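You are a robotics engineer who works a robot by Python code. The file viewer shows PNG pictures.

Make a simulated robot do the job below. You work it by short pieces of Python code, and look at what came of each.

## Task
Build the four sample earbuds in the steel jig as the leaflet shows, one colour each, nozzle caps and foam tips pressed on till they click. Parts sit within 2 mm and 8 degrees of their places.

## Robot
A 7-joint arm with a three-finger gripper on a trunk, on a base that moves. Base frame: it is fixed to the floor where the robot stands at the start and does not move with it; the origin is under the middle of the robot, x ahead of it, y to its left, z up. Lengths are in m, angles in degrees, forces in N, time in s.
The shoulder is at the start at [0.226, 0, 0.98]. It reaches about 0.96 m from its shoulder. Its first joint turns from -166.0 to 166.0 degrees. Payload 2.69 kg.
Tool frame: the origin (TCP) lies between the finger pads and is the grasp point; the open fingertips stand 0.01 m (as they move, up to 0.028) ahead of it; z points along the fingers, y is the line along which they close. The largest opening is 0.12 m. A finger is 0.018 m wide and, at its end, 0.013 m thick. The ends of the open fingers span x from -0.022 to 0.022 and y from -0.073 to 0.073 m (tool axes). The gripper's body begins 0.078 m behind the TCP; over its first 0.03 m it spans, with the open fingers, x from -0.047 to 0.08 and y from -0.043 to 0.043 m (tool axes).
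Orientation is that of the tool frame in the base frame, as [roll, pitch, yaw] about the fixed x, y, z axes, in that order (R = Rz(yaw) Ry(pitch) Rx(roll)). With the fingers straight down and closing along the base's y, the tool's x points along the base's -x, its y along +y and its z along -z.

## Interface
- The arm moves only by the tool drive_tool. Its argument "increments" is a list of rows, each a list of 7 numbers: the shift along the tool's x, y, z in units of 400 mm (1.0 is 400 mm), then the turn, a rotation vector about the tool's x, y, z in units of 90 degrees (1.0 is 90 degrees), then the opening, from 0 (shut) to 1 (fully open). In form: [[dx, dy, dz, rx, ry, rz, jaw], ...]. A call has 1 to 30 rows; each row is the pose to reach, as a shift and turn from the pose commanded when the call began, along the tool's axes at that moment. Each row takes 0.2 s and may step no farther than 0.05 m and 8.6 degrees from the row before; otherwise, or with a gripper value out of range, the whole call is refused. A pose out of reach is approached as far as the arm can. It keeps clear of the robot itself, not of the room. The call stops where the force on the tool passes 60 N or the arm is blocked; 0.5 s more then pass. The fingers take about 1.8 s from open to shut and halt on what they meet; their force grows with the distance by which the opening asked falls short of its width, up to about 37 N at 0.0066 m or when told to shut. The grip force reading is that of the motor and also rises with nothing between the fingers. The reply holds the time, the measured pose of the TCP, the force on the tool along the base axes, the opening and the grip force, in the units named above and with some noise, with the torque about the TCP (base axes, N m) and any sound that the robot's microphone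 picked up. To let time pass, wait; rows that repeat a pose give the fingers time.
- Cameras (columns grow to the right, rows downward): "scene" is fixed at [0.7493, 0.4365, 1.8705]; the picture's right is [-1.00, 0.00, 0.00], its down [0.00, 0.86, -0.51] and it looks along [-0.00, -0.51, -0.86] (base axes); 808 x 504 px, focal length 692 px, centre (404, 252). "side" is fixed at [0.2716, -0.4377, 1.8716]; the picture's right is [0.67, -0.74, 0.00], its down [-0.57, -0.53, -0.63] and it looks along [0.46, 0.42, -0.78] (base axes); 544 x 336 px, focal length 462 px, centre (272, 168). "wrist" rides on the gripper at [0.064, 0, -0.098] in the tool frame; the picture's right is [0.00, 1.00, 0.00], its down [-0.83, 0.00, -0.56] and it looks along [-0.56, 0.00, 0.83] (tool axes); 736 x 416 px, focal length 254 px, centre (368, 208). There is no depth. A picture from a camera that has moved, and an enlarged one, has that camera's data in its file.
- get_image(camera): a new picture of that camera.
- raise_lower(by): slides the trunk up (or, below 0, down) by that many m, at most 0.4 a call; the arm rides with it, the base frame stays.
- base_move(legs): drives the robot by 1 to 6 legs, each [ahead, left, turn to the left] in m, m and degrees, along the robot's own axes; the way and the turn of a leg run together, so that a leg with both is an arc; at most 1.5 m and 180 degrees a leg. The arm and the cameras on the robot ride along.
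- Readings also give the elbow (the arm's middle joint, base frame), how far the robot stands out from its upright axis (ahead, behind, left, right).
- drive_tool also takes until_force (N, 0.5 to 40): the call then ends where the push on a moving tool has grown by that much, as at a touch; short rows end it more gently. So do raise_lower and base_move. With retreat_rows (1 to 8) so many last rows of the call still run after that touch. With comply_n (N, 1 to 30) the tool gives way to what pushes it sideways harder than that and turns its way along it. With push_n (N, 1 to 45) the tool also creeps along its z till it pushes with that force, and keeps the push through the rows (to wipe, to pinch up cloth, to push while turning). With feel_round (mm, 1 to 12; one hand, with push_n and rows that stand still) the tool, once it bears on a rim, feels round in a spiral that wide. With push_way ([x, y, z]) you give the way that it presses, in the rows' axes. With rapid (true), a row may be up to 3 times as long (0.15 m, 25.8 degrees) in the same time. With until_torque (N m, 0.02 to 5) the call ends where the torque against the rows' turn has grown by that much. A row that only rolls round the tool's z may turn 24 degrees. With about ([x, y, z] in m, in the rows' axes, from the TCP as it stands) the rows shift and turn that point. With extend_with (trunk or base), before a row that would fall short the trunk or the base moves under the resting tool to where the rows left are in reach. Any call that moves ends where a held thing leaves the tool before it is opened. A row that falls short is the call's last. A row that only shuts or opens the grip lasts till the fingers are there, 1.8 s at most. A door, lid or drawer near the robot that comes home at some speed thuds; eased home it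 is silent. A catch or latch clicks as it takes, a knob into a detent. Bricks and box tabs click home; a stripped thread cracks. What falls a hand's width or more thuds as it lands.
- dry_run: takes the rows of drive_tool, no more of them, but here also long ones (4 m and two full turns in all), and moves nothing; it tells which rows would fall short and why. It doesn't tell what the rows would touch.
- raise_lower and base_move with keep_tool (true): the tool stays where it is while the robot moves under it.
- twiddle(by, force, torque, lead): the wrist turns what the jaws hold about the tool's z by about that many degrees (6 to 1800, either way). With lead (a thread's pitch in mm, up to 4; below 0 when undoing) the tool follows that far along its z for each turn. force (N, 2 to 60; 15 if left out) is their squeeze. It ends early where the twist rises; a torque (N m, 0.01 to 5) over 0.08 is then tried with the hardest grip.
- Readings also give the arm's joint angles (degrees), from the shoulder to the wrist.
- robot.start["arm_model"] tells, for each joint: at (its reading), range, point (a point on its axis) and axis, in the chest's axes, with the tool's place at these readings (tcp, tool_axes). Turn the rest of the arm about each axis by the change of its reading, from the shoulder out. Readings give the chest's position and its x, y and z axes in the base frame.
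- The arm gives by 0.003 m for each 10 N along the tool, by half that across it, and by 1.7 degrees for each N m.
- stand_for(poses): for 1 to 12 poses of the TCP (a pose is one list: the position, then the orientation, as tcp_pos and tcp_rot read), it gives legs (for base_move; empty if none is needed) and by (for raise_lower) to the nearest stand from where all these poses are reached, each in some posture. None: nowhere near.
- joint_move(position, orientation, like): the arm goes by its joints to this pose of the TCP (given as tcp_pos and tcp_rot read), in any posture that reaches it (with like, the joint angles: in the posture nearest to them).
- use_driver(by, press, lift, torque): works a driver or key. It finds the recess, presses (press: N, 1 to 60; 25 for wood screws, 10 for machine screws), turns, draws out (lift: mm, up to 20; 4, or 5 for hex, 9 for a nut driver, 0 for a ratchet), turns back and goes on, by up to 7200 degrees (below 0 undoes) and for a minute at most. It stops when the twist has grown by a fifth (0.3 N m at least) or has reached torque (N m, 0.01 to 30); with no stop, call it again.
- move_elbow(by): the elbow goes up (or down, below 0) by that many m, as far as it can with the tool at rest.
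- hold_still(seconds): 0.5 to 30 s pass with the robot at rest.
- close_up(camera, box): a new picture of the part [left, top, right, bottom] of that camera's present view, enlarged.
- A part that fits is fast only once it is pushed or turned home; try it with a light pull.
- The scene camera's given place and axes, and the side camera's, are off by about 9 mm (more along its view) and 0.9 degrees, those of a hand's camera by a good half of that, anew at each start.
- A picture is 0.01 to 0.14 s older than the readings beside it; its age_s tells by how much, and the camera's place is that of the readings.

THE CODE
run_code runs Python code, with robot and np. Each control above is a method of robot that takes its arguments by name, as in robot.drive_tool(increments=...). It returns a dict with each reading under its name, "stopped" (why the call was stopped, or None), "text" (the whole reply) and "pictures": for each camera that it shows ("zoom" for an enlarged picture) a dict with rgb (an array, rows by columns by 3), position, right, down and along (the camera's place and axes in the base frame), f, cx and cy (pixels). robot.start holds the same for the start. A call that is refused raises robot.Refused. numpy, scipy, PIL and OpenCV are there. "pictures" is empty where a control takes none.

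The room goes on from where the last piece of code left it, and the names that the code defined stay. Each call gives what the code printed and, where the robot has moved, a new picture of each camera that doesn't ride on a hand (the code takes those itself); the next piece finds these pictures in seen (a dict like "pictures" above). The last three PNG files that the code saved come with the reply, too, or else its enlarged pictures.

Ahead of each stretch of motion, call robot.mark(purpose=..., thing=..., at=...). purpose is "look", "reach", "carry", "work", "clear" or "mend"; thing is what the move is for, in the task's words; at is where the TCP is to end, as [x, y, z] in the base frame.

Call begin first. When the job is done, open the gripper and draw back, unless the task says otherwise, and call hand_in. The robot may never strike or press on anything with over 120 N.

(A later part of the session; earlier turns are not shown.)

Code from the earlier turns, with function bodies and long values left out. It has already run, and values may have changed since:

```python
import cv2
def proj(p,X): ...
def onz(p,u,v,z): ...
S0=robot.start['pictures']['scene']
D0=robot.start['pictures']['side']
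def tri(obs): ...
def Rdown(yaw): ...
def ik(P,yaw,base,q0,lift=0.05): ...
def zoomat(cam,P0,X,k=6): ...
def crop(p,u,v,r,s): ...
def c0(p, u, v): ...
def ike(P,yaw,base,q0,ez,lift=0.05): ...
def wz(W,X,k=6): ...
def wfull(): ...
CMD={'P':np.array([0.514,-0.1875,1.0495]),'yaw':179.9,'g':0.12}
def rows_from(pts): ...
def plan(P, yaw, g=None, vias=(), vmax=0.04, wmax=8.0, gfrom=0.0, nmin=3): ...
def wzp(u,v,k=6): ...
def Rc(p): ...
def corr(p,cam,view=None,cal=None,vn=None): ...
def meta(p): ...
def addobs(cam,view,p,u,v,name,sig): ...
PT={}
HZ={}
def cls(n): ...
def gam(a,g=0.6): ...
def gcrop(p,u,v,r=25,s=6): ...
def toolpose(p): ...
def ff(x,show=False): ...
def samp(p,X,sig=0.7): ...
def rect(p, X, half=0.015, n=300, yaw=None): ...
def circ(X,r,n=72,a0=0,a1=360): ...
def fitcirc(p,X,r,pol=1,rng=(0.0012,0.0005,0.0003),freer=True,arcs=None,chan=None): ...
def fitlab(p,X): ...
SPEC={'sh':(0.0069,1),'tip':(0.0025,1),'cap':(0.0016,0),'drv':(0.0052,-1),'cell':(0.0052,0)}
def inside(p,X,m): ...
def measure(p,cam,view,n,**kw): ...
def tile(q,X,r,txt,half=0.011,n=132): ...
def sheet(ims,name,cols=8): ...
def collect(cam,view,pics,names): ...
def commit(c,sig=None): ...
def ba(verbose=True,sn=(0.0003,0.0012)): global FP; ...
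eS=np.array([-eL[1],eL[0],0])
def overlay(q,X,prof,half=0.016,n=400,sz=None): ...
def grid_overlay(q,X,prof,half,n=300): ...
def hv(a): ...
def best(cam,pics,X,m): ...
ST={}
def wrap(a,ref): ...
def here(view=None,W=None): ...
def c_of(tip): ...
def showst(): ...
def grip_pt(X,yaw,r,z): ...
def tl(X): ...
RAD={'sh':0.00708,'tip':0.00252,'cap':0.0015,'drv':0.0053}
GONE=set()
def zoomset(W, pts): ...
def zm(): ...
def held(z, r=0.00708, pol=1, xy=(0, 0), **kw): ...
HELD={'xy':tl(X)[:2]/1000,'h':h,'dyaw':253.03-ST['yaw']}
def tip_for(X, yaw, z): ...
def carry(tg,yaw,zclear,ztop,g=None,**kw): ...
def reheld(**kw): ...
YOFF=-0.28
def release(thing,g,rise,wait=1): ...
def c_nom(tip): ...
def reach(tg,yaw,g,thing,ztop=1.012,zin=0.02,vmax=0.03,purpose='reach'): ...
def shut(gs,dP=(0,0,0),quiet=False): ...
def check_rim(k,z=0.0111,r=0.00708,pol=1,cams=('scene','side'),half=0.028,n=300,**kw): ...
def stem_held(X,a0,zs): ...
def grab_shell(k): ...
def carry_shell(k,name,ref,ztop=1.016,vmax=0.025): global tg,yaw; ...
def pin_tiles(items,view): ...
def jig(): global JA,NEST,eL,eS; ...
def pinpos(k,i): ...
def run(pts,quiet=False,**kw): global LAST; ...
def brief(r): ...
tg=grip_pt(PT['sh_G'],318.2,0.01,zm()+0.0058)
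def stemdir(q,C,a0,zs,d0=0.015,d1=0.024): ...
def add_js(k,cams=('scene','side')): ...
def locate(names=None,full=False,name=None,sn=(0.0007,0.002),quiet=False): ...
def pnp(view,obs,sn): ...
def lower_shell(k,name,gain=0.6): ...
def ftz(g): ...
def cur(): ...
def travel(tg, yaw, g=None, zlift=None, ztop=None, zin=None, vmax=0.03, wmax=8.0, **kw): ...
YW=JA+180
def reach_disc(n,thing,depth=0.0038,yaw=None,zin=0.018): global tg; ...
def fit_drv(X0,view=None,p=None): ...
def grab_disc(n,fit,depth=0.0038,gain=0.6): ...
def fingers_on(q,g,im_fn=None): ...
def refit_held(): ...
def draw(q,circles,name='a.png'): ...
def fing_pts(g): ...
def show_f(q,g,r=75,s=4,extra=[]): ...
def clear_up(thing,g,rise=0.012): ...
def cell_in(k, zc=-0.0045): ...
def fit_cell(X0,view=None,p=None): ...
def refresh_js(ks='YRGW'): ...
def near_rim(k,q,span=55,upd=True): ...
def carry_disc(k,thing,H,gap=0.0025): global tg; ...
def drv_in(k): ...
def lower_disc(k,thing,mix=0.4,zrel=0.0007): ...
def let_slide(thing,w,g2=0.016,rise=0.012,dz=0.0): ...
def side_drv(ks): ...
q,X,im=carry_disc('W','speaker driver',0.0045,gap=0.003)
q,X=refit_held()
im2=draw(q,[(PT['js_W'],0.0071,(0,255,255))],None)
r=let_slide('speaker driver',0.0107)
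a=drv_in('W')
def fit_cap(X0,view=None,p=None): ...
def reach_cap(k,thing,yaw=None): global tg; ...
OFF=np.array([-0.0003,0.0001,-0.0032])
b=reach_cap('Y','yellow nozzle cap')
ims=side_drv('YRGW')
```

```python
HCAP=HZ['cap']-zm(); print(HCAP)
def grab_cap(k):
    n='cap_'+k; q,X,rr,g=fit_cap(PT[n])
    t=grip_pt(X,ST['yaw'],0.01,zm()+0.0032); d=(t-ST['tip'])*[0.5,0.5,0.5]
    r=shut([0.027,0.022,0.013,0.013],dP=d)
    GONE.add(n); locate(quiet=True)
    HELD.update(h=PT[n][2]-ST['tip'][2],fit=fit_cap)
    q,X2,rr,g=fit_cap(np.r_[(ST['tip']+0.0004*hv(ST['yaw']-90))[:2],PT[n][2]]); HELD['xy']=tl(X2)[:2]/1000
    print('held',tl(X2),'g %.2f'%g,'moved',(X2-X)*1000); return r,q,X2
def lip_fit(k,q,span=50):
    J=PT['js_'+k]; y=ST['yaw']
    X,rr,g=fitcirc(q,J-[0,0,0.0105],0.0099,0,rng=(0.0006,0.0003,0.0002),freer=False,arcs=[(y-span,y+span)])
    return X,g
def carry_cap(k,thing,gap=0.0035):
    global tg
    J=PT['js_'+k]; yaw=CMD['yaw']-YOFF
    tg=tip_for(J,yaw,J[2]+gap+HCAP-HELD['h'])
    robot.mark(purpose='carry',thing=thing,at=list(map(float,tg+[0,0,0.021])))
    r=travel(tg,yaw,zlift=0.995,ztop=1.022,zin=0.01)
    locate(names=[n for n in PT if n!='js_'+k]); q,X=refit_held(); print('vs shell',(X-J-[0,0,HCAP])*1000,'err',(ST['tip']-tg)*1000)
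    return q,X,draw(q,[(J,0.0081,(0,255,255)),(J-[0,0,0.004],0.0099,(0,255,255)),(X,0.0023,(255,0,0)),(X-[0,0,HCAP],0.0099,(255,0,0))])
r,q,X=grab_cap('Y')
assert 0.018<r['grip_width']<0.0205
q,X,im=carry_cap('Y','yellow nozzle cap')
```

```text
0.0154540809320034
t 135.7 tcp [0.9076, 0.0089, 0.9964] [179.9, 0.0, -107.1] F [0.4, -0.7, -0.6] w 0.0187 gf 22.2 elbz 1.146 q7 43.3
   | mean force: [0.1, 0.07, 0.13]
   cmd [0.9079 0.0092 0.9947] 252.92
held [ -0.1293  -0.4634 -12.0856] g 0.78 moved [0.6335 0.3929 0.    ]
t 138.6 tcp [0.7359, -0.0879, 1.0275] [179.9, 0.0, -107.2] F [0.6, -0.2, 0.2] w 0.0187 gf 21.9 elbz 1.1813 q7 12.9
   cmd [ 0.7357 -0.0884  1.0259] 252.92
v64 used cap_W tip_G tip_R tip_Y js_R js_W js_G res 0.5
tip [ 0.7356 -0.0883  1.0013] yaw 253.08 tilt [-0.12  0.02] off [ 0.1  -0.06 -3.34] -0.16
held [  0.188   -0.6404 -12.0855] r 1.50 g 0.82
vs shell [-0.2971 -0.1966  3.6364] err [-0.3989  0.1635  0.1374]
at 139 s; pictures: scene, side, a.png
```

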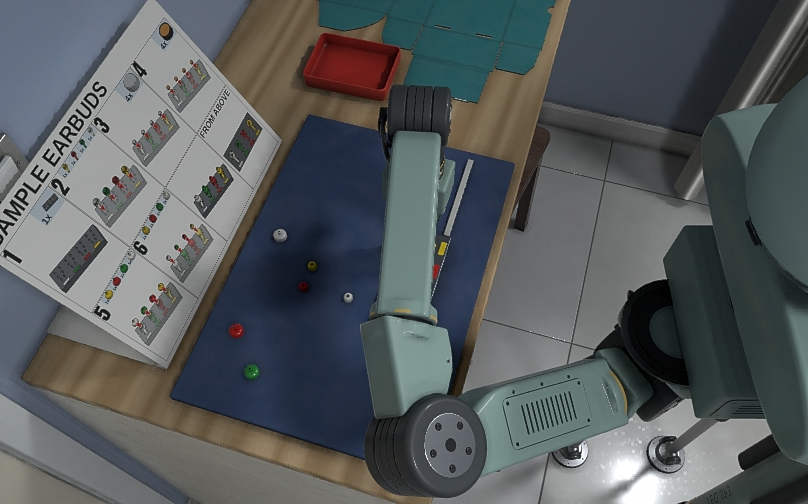

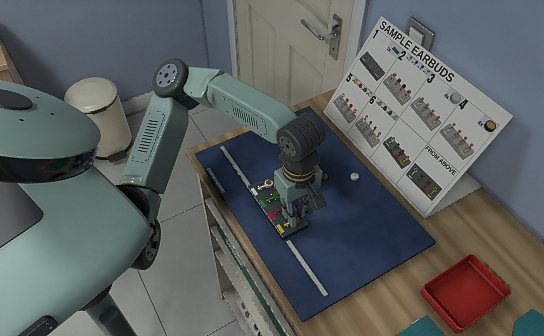

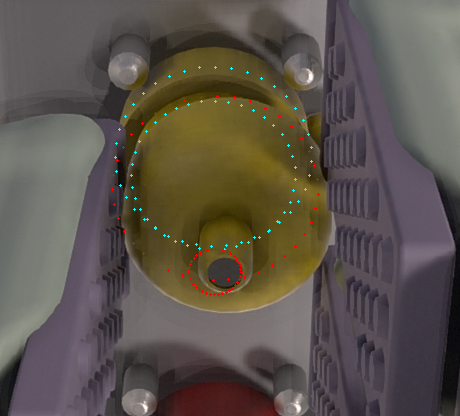

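```python
def disc_search(q,X0,rin,rout,rng=0.002):
    t=np.arange(-rng,rng+1e-9,0.0001); D=np.array([[a,b,0] for a in t for b in t])
    Ci=circ([0,0,0],rin,32); Co=circ([0,0,0],rout,32); X0=np.asarray(X0,float)
    A=samp(q,X0+D[:,None]+Ci[None]); B=samp(q,X0+D[:,None]+Co[None])
    sc=np.linalg.norm((A-B).mean(1),axis=1)-0.5*np.linalg.norm(A.std(1),axis=1)
    return X0+D[sc.argmax()]
def fit_cap(X0,view=None,p=None):
    q=corr(p or wzp(368,180),'wrist',view or ST['view'])
    Xc=disc_search(q,X0,0.00128,0.00175)
    return (q,)+fitcirc(q,Xc,0.0015,0,rng=(0.0003,0.0002),freer=False)
HELD['fit']=fit_cap
def cap_view(k,name='a.png'):
    J=PT['js_'+k]; q,X=refit_held(); y=ST['yaw']
    Xb,rr,g=fitcirc(q,X-[0,0,HCAP-0.0003],0.0098,0,rng=(0.0005,0.0003,0.0002),freer=False,arcs=[(y-60,y+60)])
    print('vs shell',((X-J-[0,0,HCAP])*1000).round(2),'skirt vs nozzle',((Xb-X)*1000).round(2)[:2],'g %.2f'%g)
    return q,X,draw(q,[(J-[0,0,0.004],0.0099,(0,255,255)),(X,0.0015,(255,0,0)),(X-[0,0,HCAP-0.0003],0.0098,(255,0,0))],name)
q,X,im=cap_view('Y')
```

```text
held [ -0.0576   0.2703 -12.0834] r 1.50 g 0.64
vs shell [-1.1   0.3   3.64] skirt vs nozzle [-0.3  -0.31] g 0.93
at 139 s; pictures: a.png
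```

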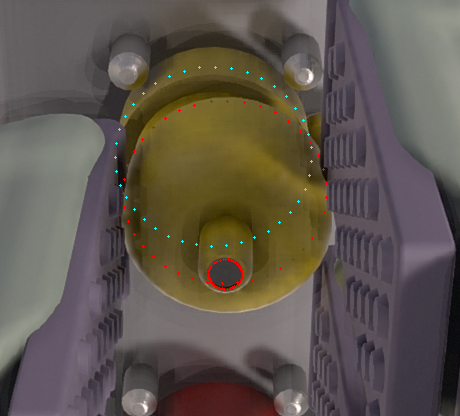

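```python
HELD['xy']=np.array([-0.00003,0.00042])
def depth_of(k,H):  # foot of the held part below the rim
    return PT['js_'+k][2]-(ST['tip'][2]+HELD['h']-H)
def seat_cap(k,thing,mix=0.4,depth=0.004,F=4):
    J=PT['js_'+k]; t=tip_for(J,ST['yaw'],J[2]-depth+HCAP-HELD['h']); P=CMD['P'].copy()
    d=t-ST['tip']; d[:2]+=(1-mix)*(OFF-ST['off'])[:2]
    robot.mark(purpose='work',thing=thing,at=list(map(float,t+[0,0,0.028])))
    r=run([(P+[d[0],d[1],d[2]*f],CMD['yaw'],CMD['g']) for f in (0.15,0.32,0.5,0.68,0.85,1.0)],until_force=F)
    locate(names=[n for n in PT if n!='js_'+k],quiet=True); showst(); print('depth %.2f'%(depth_of(k,HCAP)*1000))
    return r
r=seat_cap('Y','yellow nozzle cap')
q,X,im=cap_view('Y')
```

```text
t 140.2 tcp [0.7375, -0.0896, 1.0213] [179.9, 0.0, -107.1] F [0.6, 1.5, 1.8] w 0.0187 gf 21.9 elbz 1.1809 q7 12.8
   | heard: snap
   cmd [ 0.7367 -0.0886  1.0183] 252.92
tip [ 0.7368 -0.0891  0.9949] yaw 253.10 tilt [-0.05  0.06] off [-0.08  0.46 -4.58] -0.18
depth 2.76
held [ -0.0483   0.2809 -12.0854] r 1.50 g 0.76
vs shell [ 0.09 -0.46 -2.76] skirt vs nozzle [-0.26 -0.23] g 0.88
at 140 s; pictures: scene, side, a.png
```

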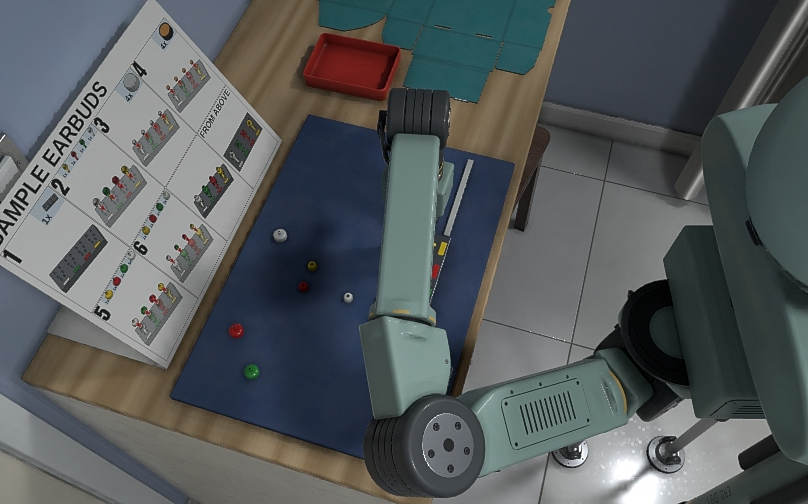

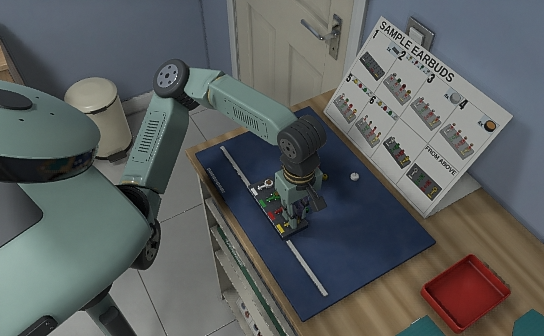

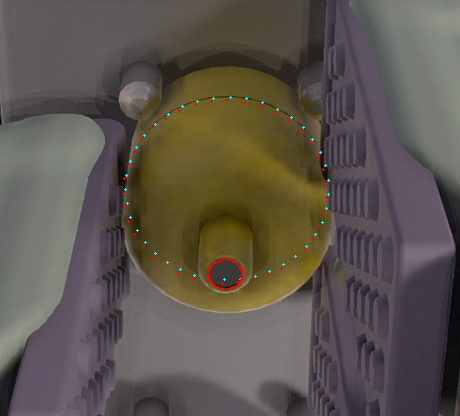

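```python
def press(thing,dz=0.003,F=11):
    P=CMD['P'].copy(); robot.mark(purpose='work',thing=thing,at=list(map(float,ST['tip']+[0,0,0.028])))
    r=robot.drive_tool(increments=rows_from([(P-[0,0,dz*f],CMD['yaw'],CMD['g']) for f in (0.5,1.0,1.0)]))
    CMD['P']=P-[0,0,dz]; brief(r); return r
r=press('yellow nozzle cap',0.0027)
locate(names=[n for n in PT if n!='js_Y'],quiet=True); showst(); print('depth %.2f'%(depth_of('Y',HCAP)*1000))
q,X,a=cap_view('Y',None)
s0=corr(zoomat('side',corr(D0,'side'),NEST['Y']),'side')
z0=ST['tip'][2]; P=CMD['P'].copy()
up=(z0+0.028+OFF[2]+0.002)-P[2]
robot.mark(purpose='work',thing='yellow nozzle cap',at=list(map(float,ST['tip']+[0,0,0.030])))
r=run([(P+[0,0,up*f],CMD['yaw'],CMD['g']) for f in (0.5,0.85,1.0)])
locate(names=[n for n in PT if n!='js_Y'],quiet=True); showst(); print('lifted %.2f'%((ST['tip'][2]-z0)*1000))
q,X,b=cap_view('Y',None)
s1=corr(zoomat('side',corr(D0,'side'),NEST['Y']),'side')
sheet([a,b],'a.png',2); sheet([overlay(s,NEST['Y']+0.012*eS,[],0.025,330) for s in (s0,s1)],'b.png',2)
```

```text
t 140.9 tcp [0.7374, -0.0895, 1.0209] [-180.0, 0.0, -107.0] F [-0.1, 1.0, 6.7] w 0.0187 gf 22.0 elbz 1.1809 q7 12.8
tip [ 0.7368 -0.0891  0.9944] yaw 253.10 tilt [ 0.01 -0.04] off [-0.03  0.49 -6.81] -0.18
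depth 3.23
held [ -0.0507   0.2685 -12.0852] r 1.50 g 0.66
vs shell [ 0.04 -0.47 -3.23] skirt vs nozzle [-0.25 -0.24] g 0.90
t 141.9 tcp [0.7365, -0.0881, 1.0238] [179.9, 0.0, -107.2] F [-0.1, -0.6, 1.0] w 0.0187 gf 21.7 elbz 1.1835 q7 12.9
   cmd [ 0.7367 -0.0886  1.0212] 252.92
tip [ 0.7369 -0.089   0.9967] yaw 253.11 tilt [-0.13 -0.01] off [-0.14  0.38 -3.53] -0.19
lifted 2.33
held [ -0.0385   0.2849 -12.0852] r 1.50 g 0.67
vs shell [ 0.16 -0.38 -0.9 ] skirt vs nozzle [-0.47 -0.28] g 0.95
at 142 s; pictures: scene, side, a.png, b.png
```

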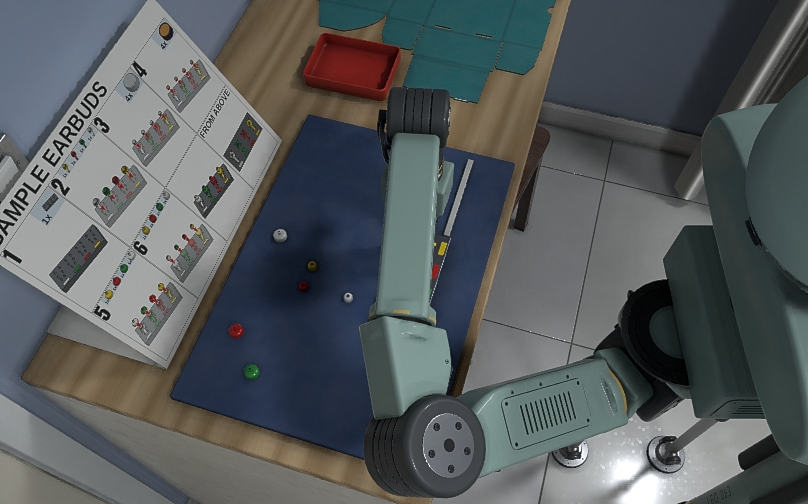

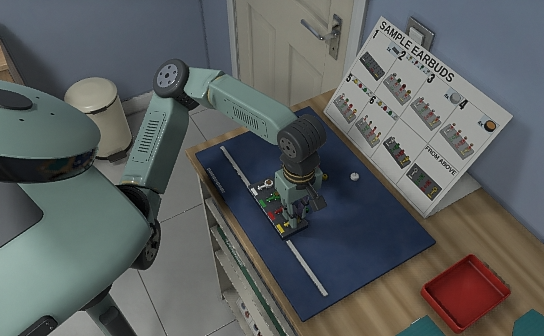

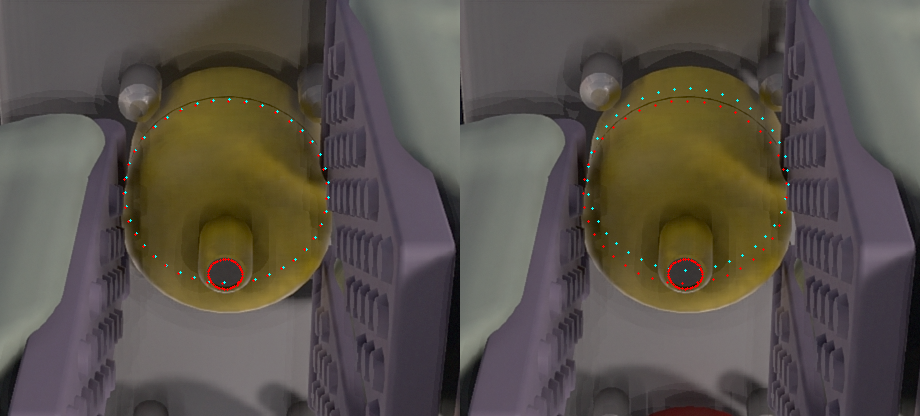

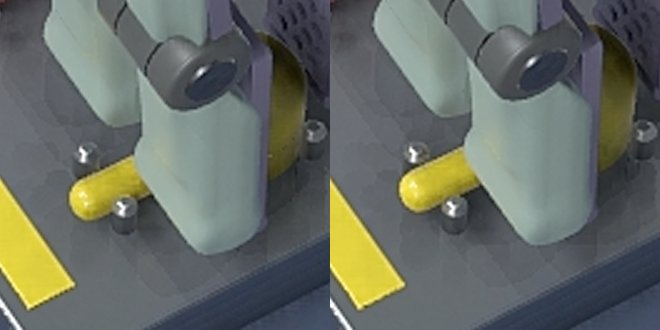

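```python
def set_back(k,thing,z0,X,g,rise=0.018):
    P=CMD['P'].copy(); y=CMD['yaw']; d=np.r_[np.clip(0.6*(NEST[k]-X)[:2],-0.0005,0.0005),z0-ST['tip'][2]-0.0002]
    robot.mark(purpose='carry',thing=thing,at=list(map(float,ST['tip']+d+[0,0,0.028])))
    run([(P+d*[1,1,f],y,CMD['g']) for f in (0.6,1.0)],quiet=True)
    return release(thing,g,rise,wait=2)
r=set_back('Y','yellow earbud',z0,X,0.027); GONE.add('js_Y')
b=reach_cap('R','red nozzle cap')
SPEC['jc']=SPEC['cap']; RAD['jc']=0.0015
HJC=0.01103-0.003+HCAP
def fix_nozzle(k):
    obs=[]; ims=[]; X0=NEST[k]+[0,0,HJC]
    for cam,P0 in (('scene',S0),('side',D0)):
        q=corr(zoomat(cam,corr(P0,cam),X0),cam); Xc=disc_search(q,X0,0.0011,0.0019,0.0016); X,rr,g=fitcirc(q,Xc,0.00145,0,rng=(0.0004,0.0003),freer=False)
        print(k,cam,((X-NEST[k])*1000).round(2),'g %.2f'%g,end=' | '); ims.append(overlay(q,X-[0,0,0.012],[(1.5,12)],0.02,260))
        if g>0.7: obs.append((q,*proj(q,X)))
    if len(obs)==2:
        Xt,e=tri(obs); print('both',((Xt-NEST[k])*1000).round(2),'miss %.2f'%(e[0]*1000)); PT['jc_'+k]=Xt
    elif obs: PT['jc_'+k]=onz(*obs[0],X0[2]); print()
    return ims
ims=fix_nozzle('Y'); refresh_js('RGW')
sheet([cv2.resize(b,(260,260))]+ims,'a.png',3)
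```

```text
t 148.0 tcp [0.991, 0.0492, 0.9962] [-180.0, -0.2, -107.1] F [0.6, 0.7, -0.5] w 0.0304 gf 0.0 elbz 1.1393 q7 58.0
   cmd [0.9908 0.0504 0.9949] 252.92
v68 used cap_R res 0.2
tip [0.9909 0.0503 0.9702] yaw 253.00 tilt [-0.07 -0.16] off [-0.12  0.08 -3.32] -0.08
err [-0.1769  0.0173  0.1207] part in tool [  0.0017   0.1974 -12.0333] tip over mat 3.42
[ -0.0706   0.2116 -12.0335] 0.7666666666666667
Y scene [-0.22 -0.89 23.48] g 0.92 | Y side [ 0.17 -0.08 23.48] g 0.90 | both [-0.23 -0.4  24.26] miss 0.02
js_R 2 moved [0. 0.] vs nest [0.05 0.43] | js_G 2 moved [0.   0.01] vs nest [-0.05 -0.78] | js_W 2 moved [ 0.01 -0.01] vs nest [ 0.37 -0.46] |
at 148 s; pictures: scene, side, a.png
```

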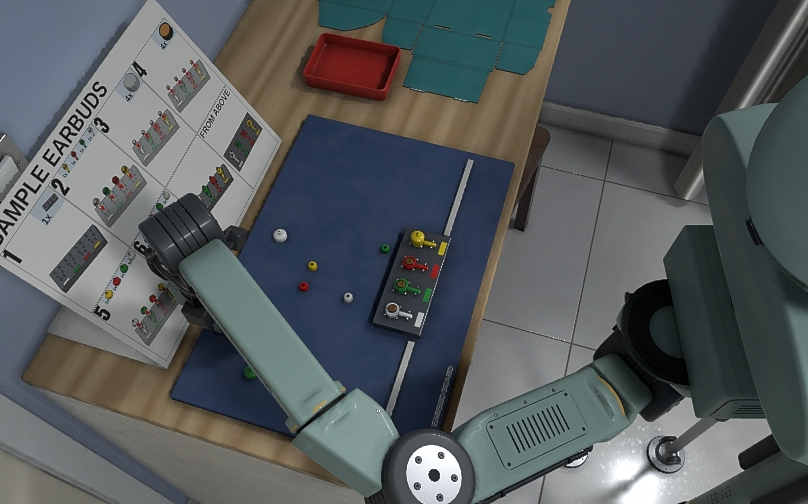

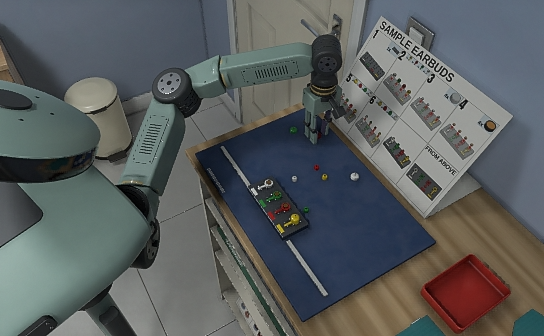

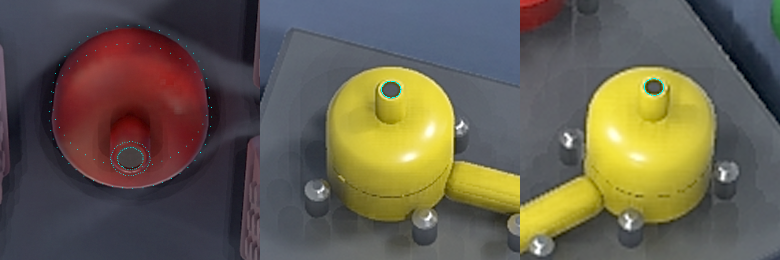

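```python
HJC=0.02426; HZ['jc']=PT['jc_Y'][2]
def carry_cap(k,thing,gap=0.004):
    global tg
    J=PT['js_'+k]; yaw=CMD['yaw']-YOFF
    tg=tip_for(J,yaw,J[2]+gap+HCAP-HELD['h'])
    robot.mark(purpose='carry',thing=thing,at=list(map(float,tg+[0,0,0.021])))
    r=travel(tg,yaw,zlift=0.995,ztop=1.024,zin=0.012)
    locate(names=[n for n in PT if n!='js_'+k]); print('err',(ST['tip']-tg)*1000)
    return cap_view(k)
r,q,X=grab_cap('R')
assert 0.018<r['grip_width']<0.0205 and 0.0001<HELD['xy'][1]<0.0008
q,X,im=carry_cap('R','red nozzle cap')
```

```text
t 149.8 tcp [0.991, 0.0491, 0.9961] [-180.0, -0.2, -107.1] F [0.8, 0.4, -0.1] w 0.0189 gf 21.9 elbz 1.1393 q7 58.0
   | mean force: [0.0, 0.21, -0.08]
   cmd [0.9909 0.0504 0.9948] 252.92
v69 used  res None
tip [0.9895 0.0501 0.9698] yaw 253.03 tilt [-0.14 -0.17] off [ 1.42  0.29 -2.99] -0.11
held [  0.0335   0.3911 -12.4723] g 0.71 moved [-1.6091 -0.2067  0.    ]
t 153.1 tcp [0.7474, -0.0479, 1.0291] [-180.0, -0.2, -107.1] F [-0.5, -1.3, 0.5] w 0.0189 gf 21.5 elbz 1.1928 q7 19.4
   cmd [ 0.7478 -0.0496  1.026 ] 252.92
v70 used cap_W lab_Y tip_G tip_R tip_W tip_Y js_W js_G jc_Y res 0.7
tip [ 0.7481 -0.049   1.0011] yaw 253.10 tilt [-0.13 -0.17] off [-0.29 -0.62 -3.04] -0.18
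err [-0.0083  0.7194 -0.1621]
held [ -0.1268   0.4335 -12.4734] r 1.50 g 0.56
vs shell [0.03 0.92 3.84] skirt vs nozzle [-0.01 -0.32] g 0.97
at 153 s; pictures: scene, side, a.png
```

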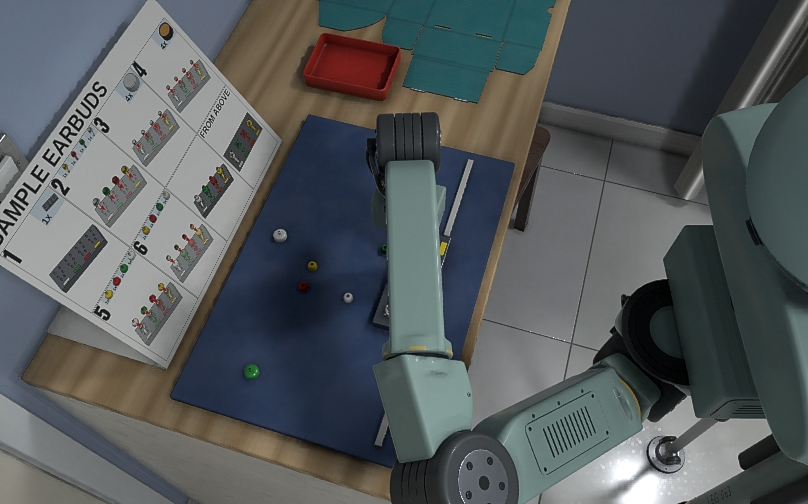

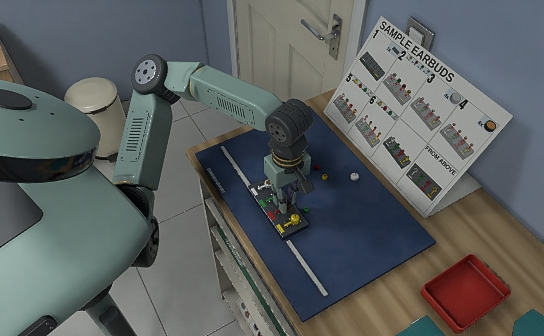

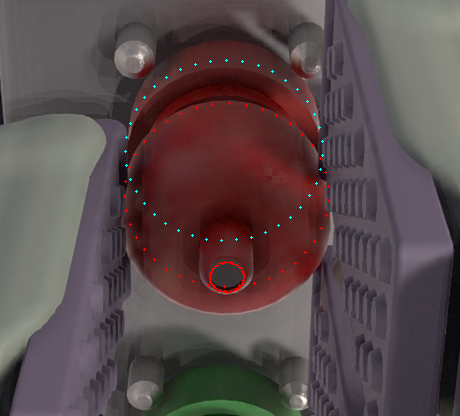

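```python
def seat_cap(k,thing,mix=0.4,depth=0.006,F=8):
    J=PT['js_'+k]; t=tip_for(J,ST['yaw'],J[2]-depth+HCAP-HELD['h']); P=CMD['P'].copy()
    d=t-ST['tip']; d[:2]+=(1-mix)*(OFF-ST['off'])[:2]
    robot.mark(purpose='work',thing=thing,at=list(map(float,t+[0,0,0.031])))
    pts=[(P+[d[0],d[1],d[2]*f],CMD['yaw'],CMD['g']) for f in (0.12,0.28,0.46,0.64,0.82,1.0)]
    r=run(pts,until_force=F)
    locate(names=[n for n in PT if n!='js_'+k],quiet=True); showst(); print('depth %.2f'%(depth_of(k,HCAP)*1000))
    return r
def pull(k,thing,r,lift=0.002):
    global z0
    z0=ST['tip'][2]+max(r['ft_force'][2],0)*0.00007
    if r['stopped']: CMD['P'][2]=ST['tip'][2]+0.028+OFF[2]-max(r['ft_force'][2],0)*0.0003
    P=CMD['P'].copy(); up=(z0+0.028+OFF[2]+lift)-P[2]
    robot.mark(purpose='work',thing=thing,at=list(map(float,ST['tip']+[0,0,0.028+lift])))
    r=run([(P+[0,0,up*f],CMD['yaw'],CMD['g']) for f in (0.5,0.85,1.0)],quiet=True)
    locate(names=[n for n in PT if n not in('js_'+k,'jc_'+k)],quiet=True); print('lifted %.2f'%((ST['tip'][2]-z0)*1000),'F',r['ft_force'],'off',(ST['off']*1000).round(2))
HELD['xy']=np.array([0.0,0.00042])
r=seat_cap('R','red nozzle cap')
q,X,a=cap_view('R','a.png')
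if 'snap' in r['text'] and depth_of('R',HCAP)>0.0018:
    pull('R','red nozzle cap',r); q,X,b=cap_view('R',None); sheet([a,b],'a.png',2)
```

```text
t 155.2 tcp [0.7472, -0.05, 1.0214] [-180.0, -0.2, -107.1] F [0.3, 0.1, 1.8] w 0.0189 gf 22.3 elbz 1.1864 q7 19.1
   | heard: snap
   | stopped in row 6: the force on the tool changed by as much as was asked; the commanded pose now lies on the row's line, as far along as the tool got
   cmd [ 0.7478 -0.0499  1.0202] 252.92
tip [ 0.7476 -0.0501  0.9956] yaw 253.10 tilt [-0.1  -0.17] off [ 0.22  0.21 -3.42] -0.19
depth 1.62
held [ -0.119    0.4376 -12.4733] r 1.50 g 0.58
vs shell [-0.48 -0.25 -1.62] skirt vs nozzle [ 0.05 -0.28] g 0.90
at 155 s; pictures: scene, side, a.png
```

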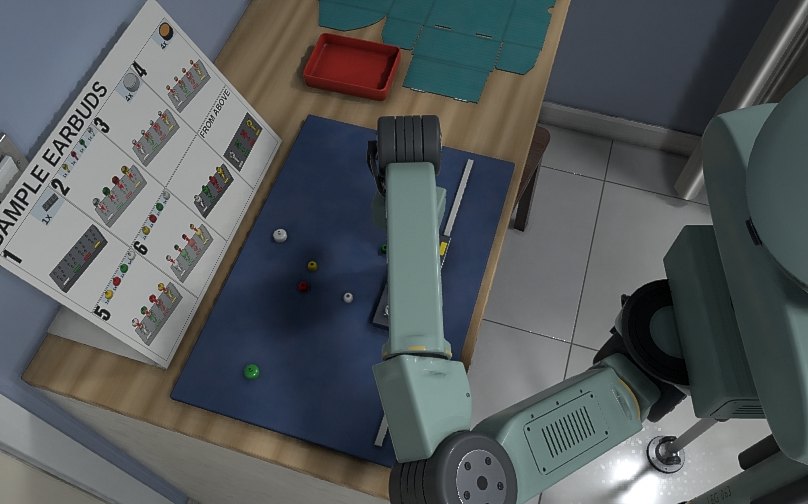

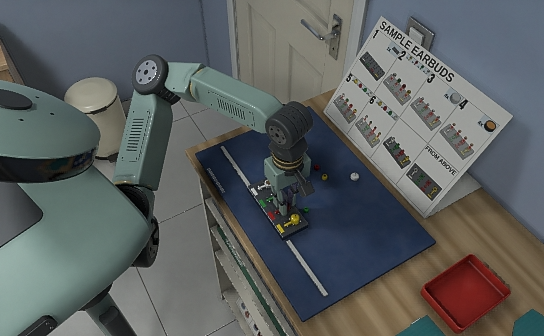

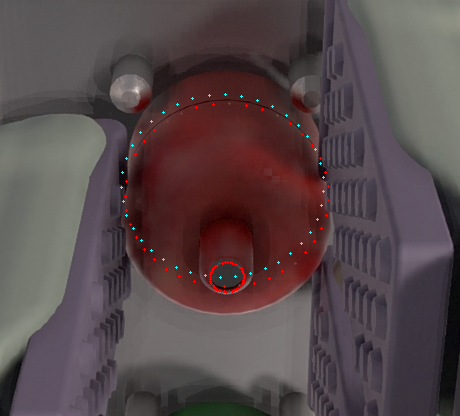

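```python
a=im
q,X,a=cap_view('R',None)
pull('R','red nozzle cap',r); q,X,b=cap_view('R',None); sheet([a,b],'a.png',2)
```

```text
held [ -0.1197   0.4234 -12.4733] r 1.50 g 0.56
vs shell [-0.47 -0.25 -1.62] skirt vs nozzle [-0.01 -0.25] g 0.90
lifted 1.79 F [0.5, -0.2, -0.6] off [ 0.3   0.23 -2.99]
held [ -0.1208   0.4312 -12.4733] r 1.50 g 0.56
vs shell [-0.54 -0.26  0.3 ] skirt vs nozzle [-0.06 -0.49] g 0.97
at 156 s; pictures: scene, side, a.png
```

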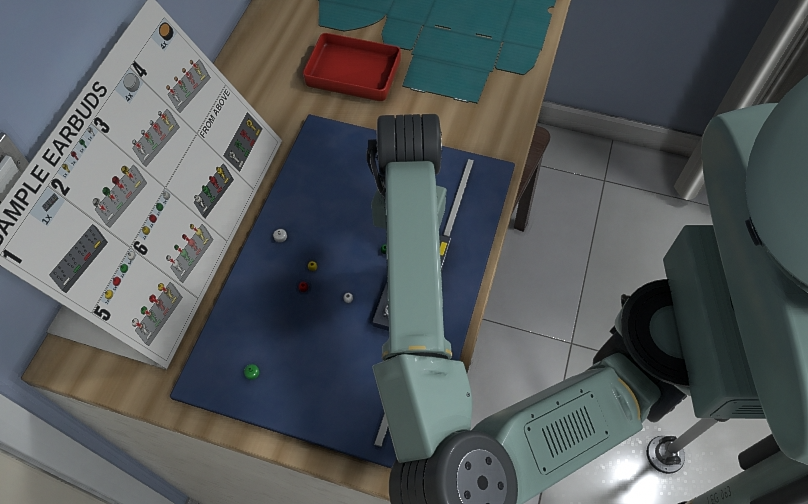

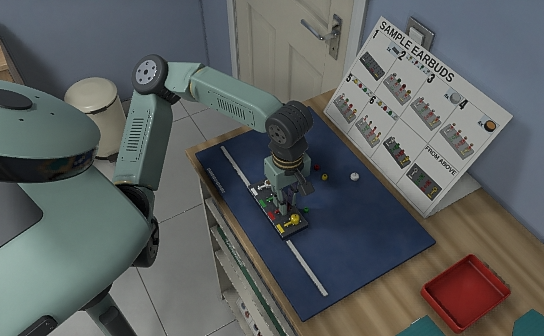

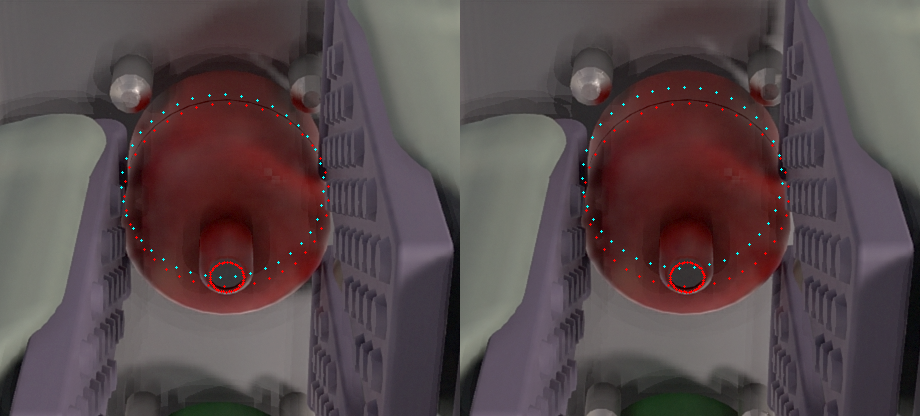

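```python
r=set_back('R','red earbud',z0,X,0.027); GONE.add('js_R')
b=reach_cap('G','green nozzle cap')
ims=fix_nozzle('R'); refresh_js('GW')
sheet([cv2.resize(b,(260,260))]+ims,'a.png',3)
```

```text
t 162.0 tcp [0.9629, 0.1115, 0.9962] [180.0, -0.2, -107.2] F [-0.1, -0.4, -0.8] w 0.0306 gf 0.1 elbz 1.1439 q7 60.4
   cmd [0.962  0.1106 0.9949] 252.92
v73 used cap_G res 0.1
tip [0.963  0.1109 0.9694] yaw 252.87 tilt [-0.1 -0.1] off [-1.   -0.31 -2.49] 0.05
err [ 0.7011  0.4076 -0.7051] part in tool [  0.6274   0.9326 -12.8567] tip over mat 2.59
[  0.6229   0.7348 -12.8569] 1.0
R scene [-0.28  0.27 24.26] g 0.83 | R side [-0.27  0.35 24.26] g 0.89 | both [-0.3   0.31 24.32] miss 0.01
js_G 2 moved [-0.01 -0.01] vs nest [-0.06 -0.79] | js_W 2 moved [-0.   -0.01] vs nest [ 0.36 -0.47] |
at 162 s; pictures: scene, side, a.png
```

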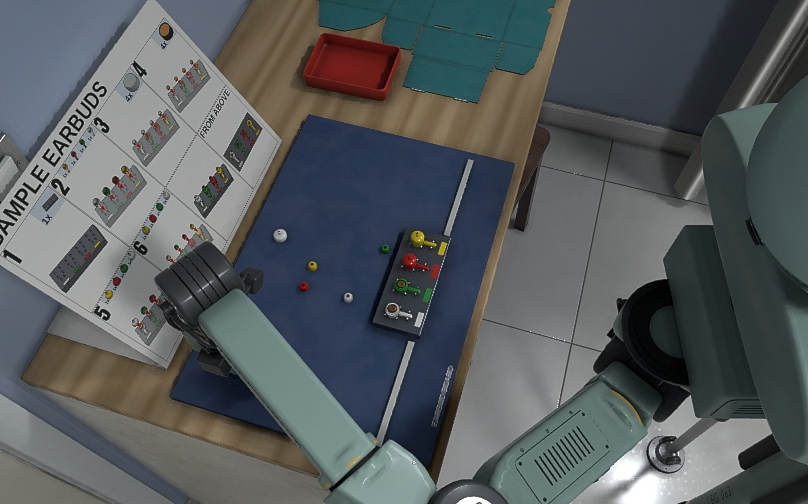

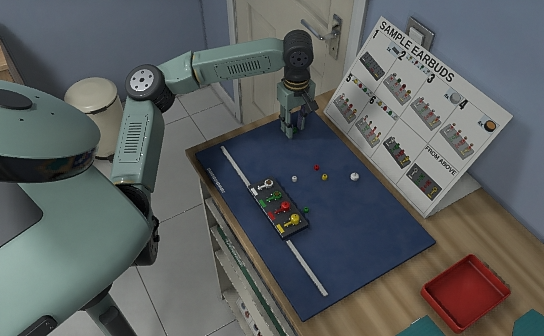

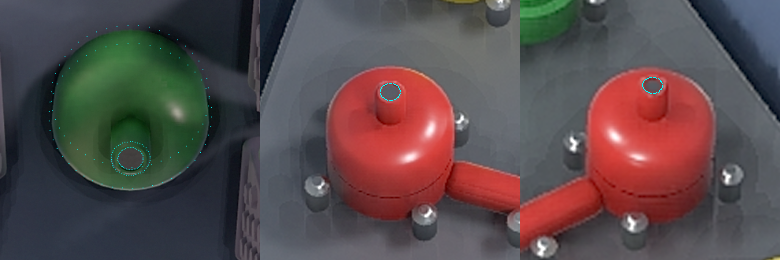

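```python
r,q,X=grab_cap('G')
assert 0.018<r['grip_width']<0.0205 and 0.0001<HELD['xy'][1]<0.0008
q,X,im=carry_cap('G','green nozzle cap')
```

```text
t 163.6 tcp [0.9625, 0.1106, 0.9972] [180.0, -0.2, -107.2] F [-0.4, 0.4, 1.0] w 0.0185 gf 24.0 elbz 1.1441 q7 60.3
   | mean force: [-0.05, -0.09, -0.47]
   cmd [0.9618 0.1103 0.9952] 252.92
v74 used  res None
tip [0.9619 0.1113 0.9714] yaw 253.04 tilt [-0.08 -0.07] off [-0.1  -0.91 -4.21] -0.12
held [ -0.3272   0.3961 -10.8452] g 0.98 moved [-0.56    1.1649  0.    ]
t 166.9 tcp [0.7582, -0.0117, 1.03] [180.0, -0.2, -107.2] F [-0.3, 0.6, 0.8] w 0.0185 gf 24.5 elbz 1.1834 q7 24.2
   cmd [ 0.7592 -0.0129  1.0277] 252.92
v75 used lab_R tip_G tip_W js_W jc_R res 0.4
tip [ 0.759  -0.0131  1.0032] yaw 252.92 tilt [-0.08 -0.26] off [ 0.14  0.24 -3.46] -0.00
err [-0.4402 -0.1383  0.2637]
held [ -0.8098   0.4133 -10.8474] r 1.50 g 0.60
vs shell [-0.3   0.38  4.26] skirt vs nozzle [-0.22 -0.66] g 1.00
at 167 s; pictures: scene, side, a.png
```

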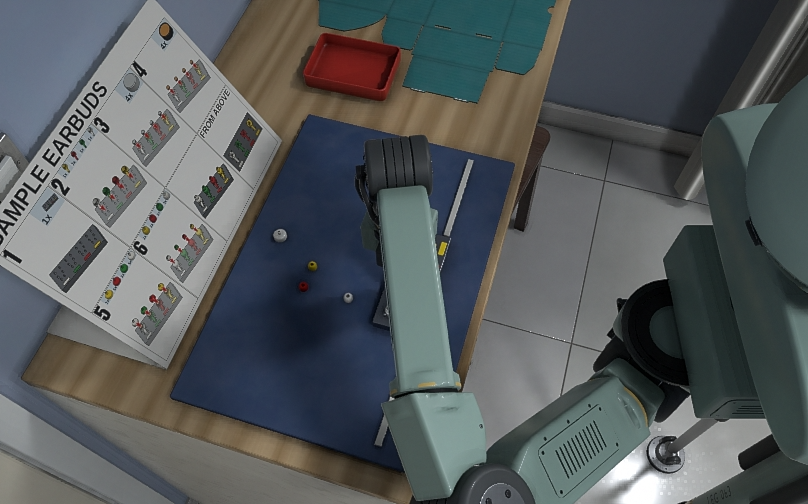

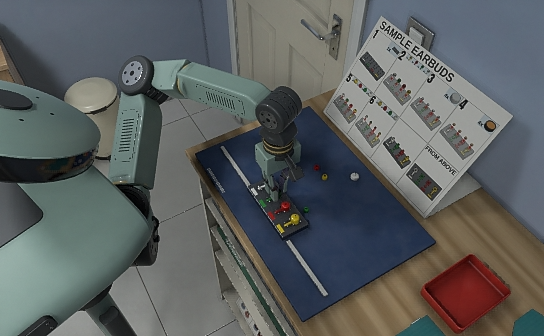

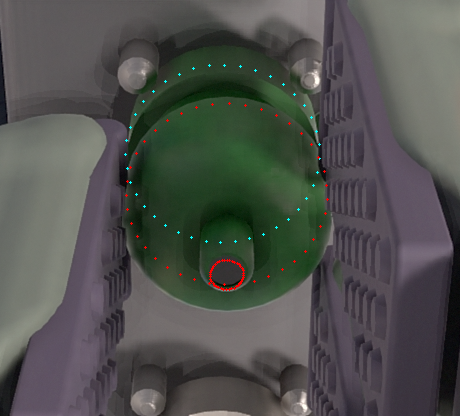

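```python
HELD['h']=0.0118; HELD['xy']=np.array([-0.00005,0.00042])
r=seat_cap('G','green nozzle cap',depth=0.0057)
q,X,a=cap_view('G','a.png')
if 'snap' in r['text'] and depth_of('G',HCAP)>0.0014:
    pull('G','green nozzle cap',r); q,X,b=cap_view('G',None); sheet([a,b],'a.png',2)
```

```text
t 168.4 tcp [0.7608, -0.0114, 1.022] [180.0, -0.2, -107.2] F [-0.8, 0.8, 6.7] w 0.0185 gf 24.0 elbz 1.1783 q7 24.2
   | heard: snap
   cmd [ 0.7595 -0.0126  1.0168] 252.92
tip [ 0.7601 -0.0124  0.995 ] yaw 252.92 tilt [-0.03 -0.2 ] off [-0.66 -0.14 -6.21] -0.00
depth 2.95
held [ -0.2265   0.5495 -11.8007] r 1.50 g 0.60
vs shell [ 0.47  0.54 -2.95] skirt vs nozzle [-0.   -0.44] g 0.85
lifted 1.49 F [-0.3, 0.3, 0.5] off [-0.52 -0.23 -2.69]
held [ -0.2328   0.5296 -11.8006] r 1.50 g 0.69
vs shell [ 0.36  0.63 -0.99] skirt vs nozzle [-0.1  -0.66] g 0.97
at 169 s; pictures: scene, side, a.png
```

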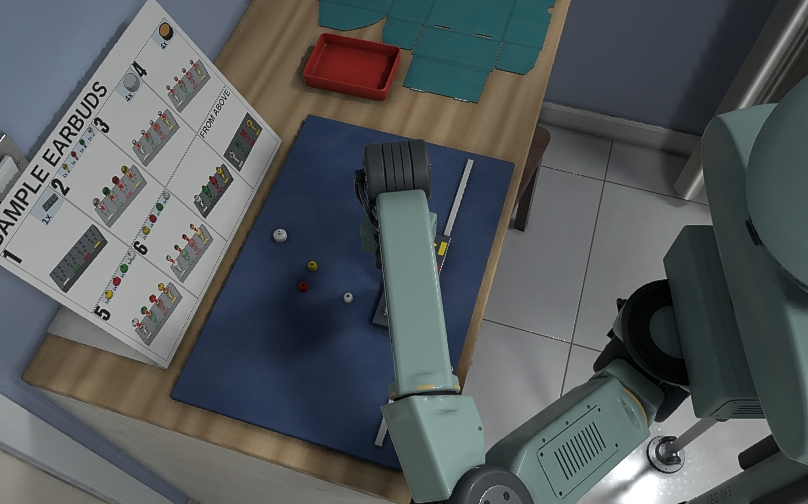

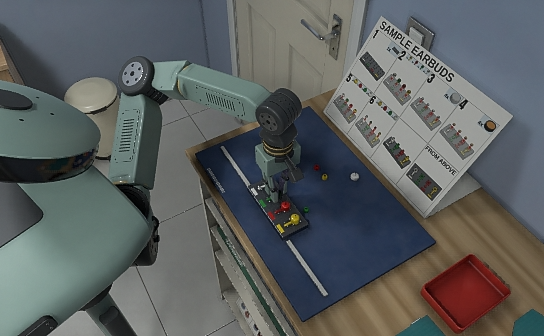

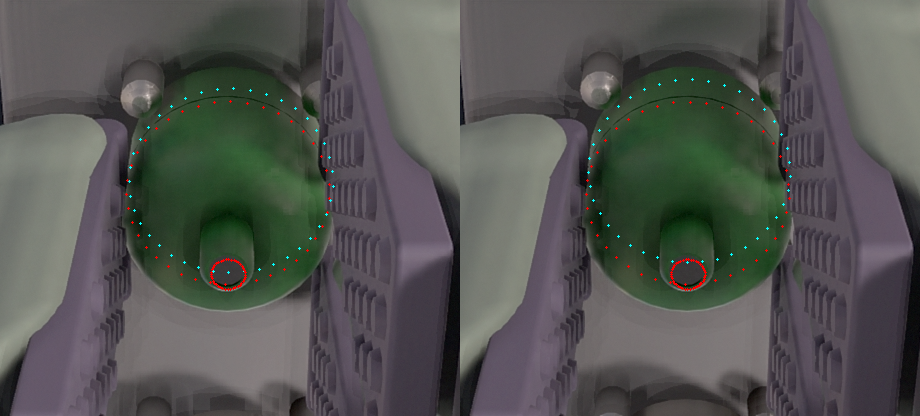

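```python
r=set_back('G','green earbud',z0-0.0003,X,0.027); GONE.add('js_G')
b=reach_cap('W','white nozzle cap')
ims=fix_nozzle('G'); refresh_js('W')
sheet([cv2.resize(b,(260,260))]+ims,'a.png',3)
```

```text
t 174.9 tcp [0.9453, -0.1071, 0.9963] [-179.9, 0.3, -107.3] F [-0.7, 0.3, 0.2] w 0.0304 gf 0.1 elbz 1.1555 q7 41.9
   cmd [ 0.9442 -0.1069  0.9949] 252.92
v78 used cap_W js_W tip_G tip_W res 0.3
tip [ 0.9449 -0.1061  0.9702] yaw 252.94 tilt [0.16 0.23] off [-0.74 -0.77 -3.34] -0.03
err [0.4355 0.8712 0.1429] part in tool [  0.9051   0.5095 -12.0164] tip over mat 3.44
[  0.8046   0.547  -12.016 ] 0.8111111111111111
G scene [ 0.06 -0.65 24.26] g 0.68 | G side [ 0.07 -0.65 24.26] g 0.87 | 
js_W 2 moved [-0.  0.] vs nest [ 0.36 -0.47] |
at 175 s; pictures: scene, side, a.png
```

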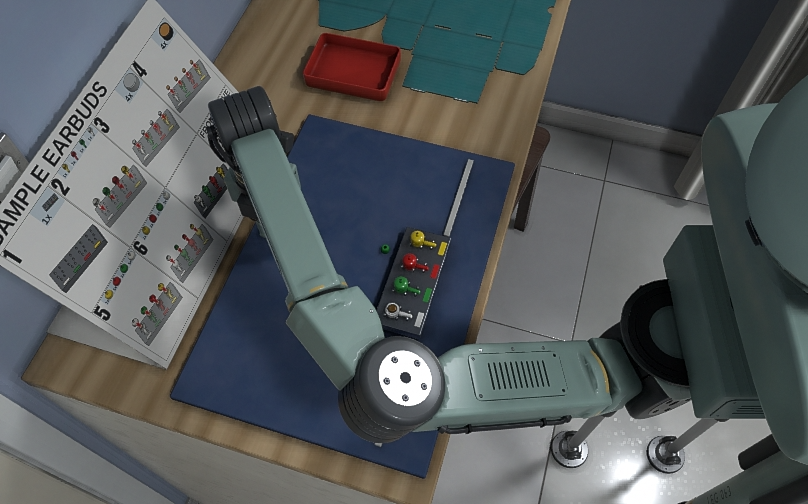

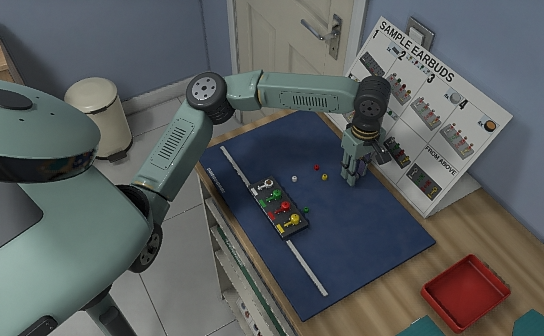

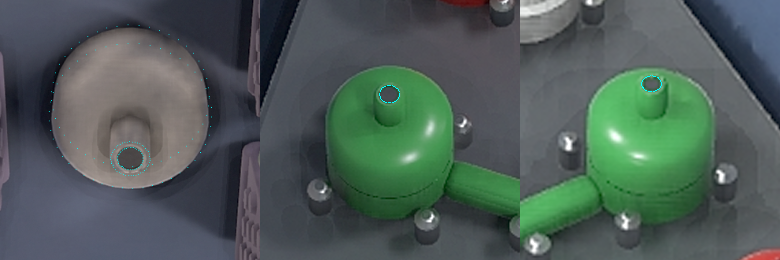

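```python
r,q,X=grab_cap('W')
assert 0.018<r['grip_width']<0.0205 and 0.0001<HELD['xy'][1]<0.0008
q,X,im=carry_cap('W','white nozzle cap')
```

```text
t 176.7 tcp [0.9428, -0.1074, 0.9971] [-179.9, 0.3, -107.3] F [0.6, 0.3, 0.2] w 0.019 gf 22.5 elbz 1.1599 q7 41.7
   | mean force: [0.11, 0.0, 0.13]
   cmd [ 0.944  -0.1072  0.9948] 252.92
held [ -0.5357   0.0026 -12.0446] g 0.86 moved [-0.1499 -0.017   0.    ]
Traceback (most recent call last):
  File "code82", line 3, in <module>
    assert 0.018<r['grip_width']<0.0205 and 0.0001<HELD['xy'][1]<0.0008
           ^^^^^^^^^^^^^^^^^^^^^^^^^^^^^^^^^^^^^^^^^^^^^^^^^^^^^^^^^^^^
AssertionError
at 177 s; pictures: scene, side, 1180_zoom.png, 1181_zoom.png, 1182_zoom.png
```

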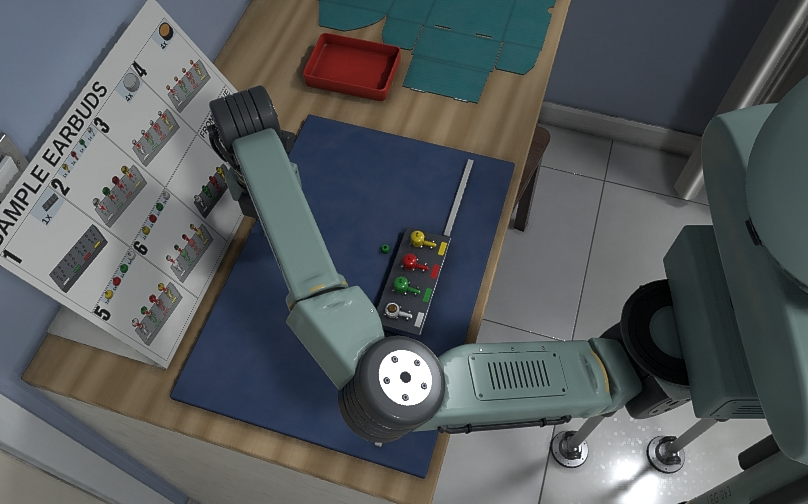

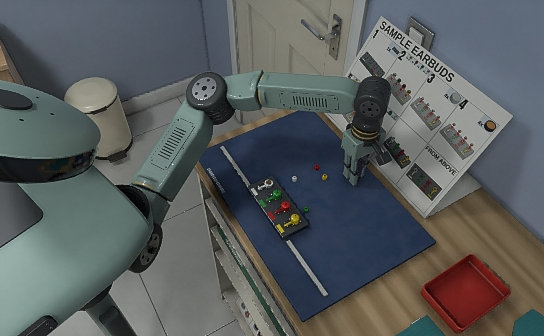

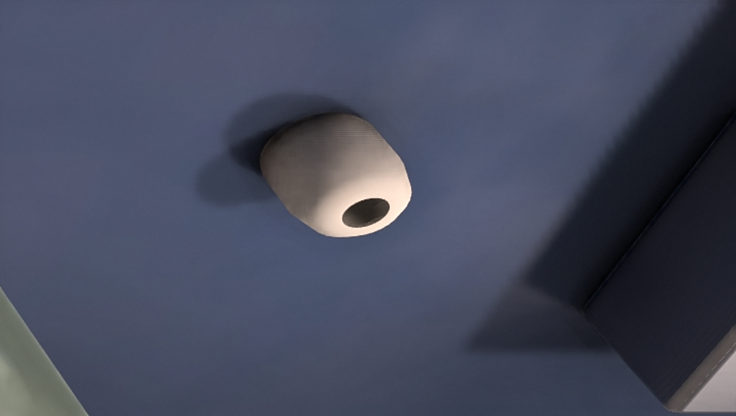

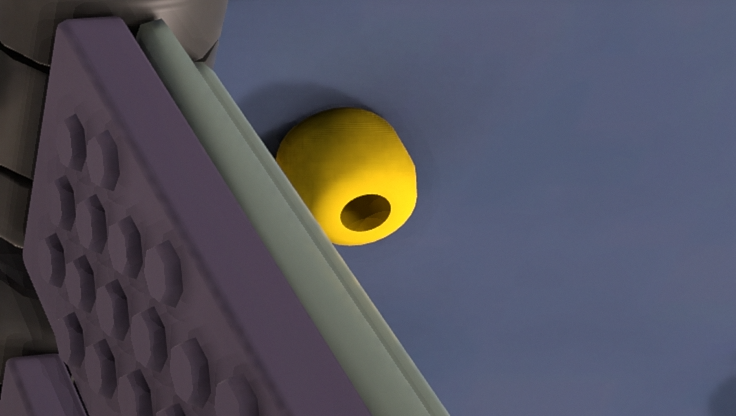

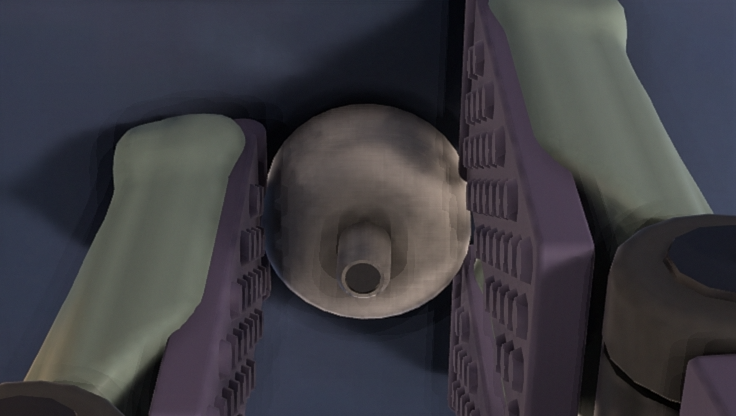

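```python
HELD['xy']=np.array([-0.0003,0.00042])
q,X,im=carry_cap('W','white nozzle cap')
y=ST['yaw']
Xb,rr,g=fitcirc(q,ST['tip']+ST['R']@[-0.0003,0.0004,-HELD['h']+HCAP-0.0003],0.0099,0,rng=(0.0006,0.0003,0.0002),freer=False,arcs=[(y-65,y+65)]); print('skirt foot',tl(Xb),g)
Xc,rr,g=fitcirc(q,ST['tip']+ST['R']@[-0.0003,0.0004,-HELD['h']+HCAP-0.0055],0.0099,0,rng=(0.0008,0.0003,0.0002),freer=False,arcs=[(y+115,y+245)]); print('skirt top',tl(Xc),g)
```

```text
t 179.8 tcp [0.7705, 0.0263, 1.0281] [-180.0, 0.2, -107.3] F [-0.3, -0.6, 0.1] w 0.019 gf 22.4 elbz 1.169 q7 29.3
   cmd [0.7712 0.0258 1.0265] 252.92
v80 used lab_G tip_R tip_W tip_Y jc_G res 0.5
tip [0.7712 0.0264 1.0018] yaw 252.95 tilt [0.06 0.16] off [-0.01 -0.65 -3.38] -0.03
err [-0.2897  0.7507  0.184 ]
held [ -0.5669   0.0123 -12.0461] r 1.50 g 0.78
vs shell [0.17 0.85 4.18] skirt vs nozzle [-0.43 -0.08] g 0.88
skirt foot [-0.4363  0.3976  3.1075] 0.8409090909090909
skirt top [-0.9099  0.418  -2.0911] 0.9772727272727273
at 180 s; pictures: scene, side, a.png
```

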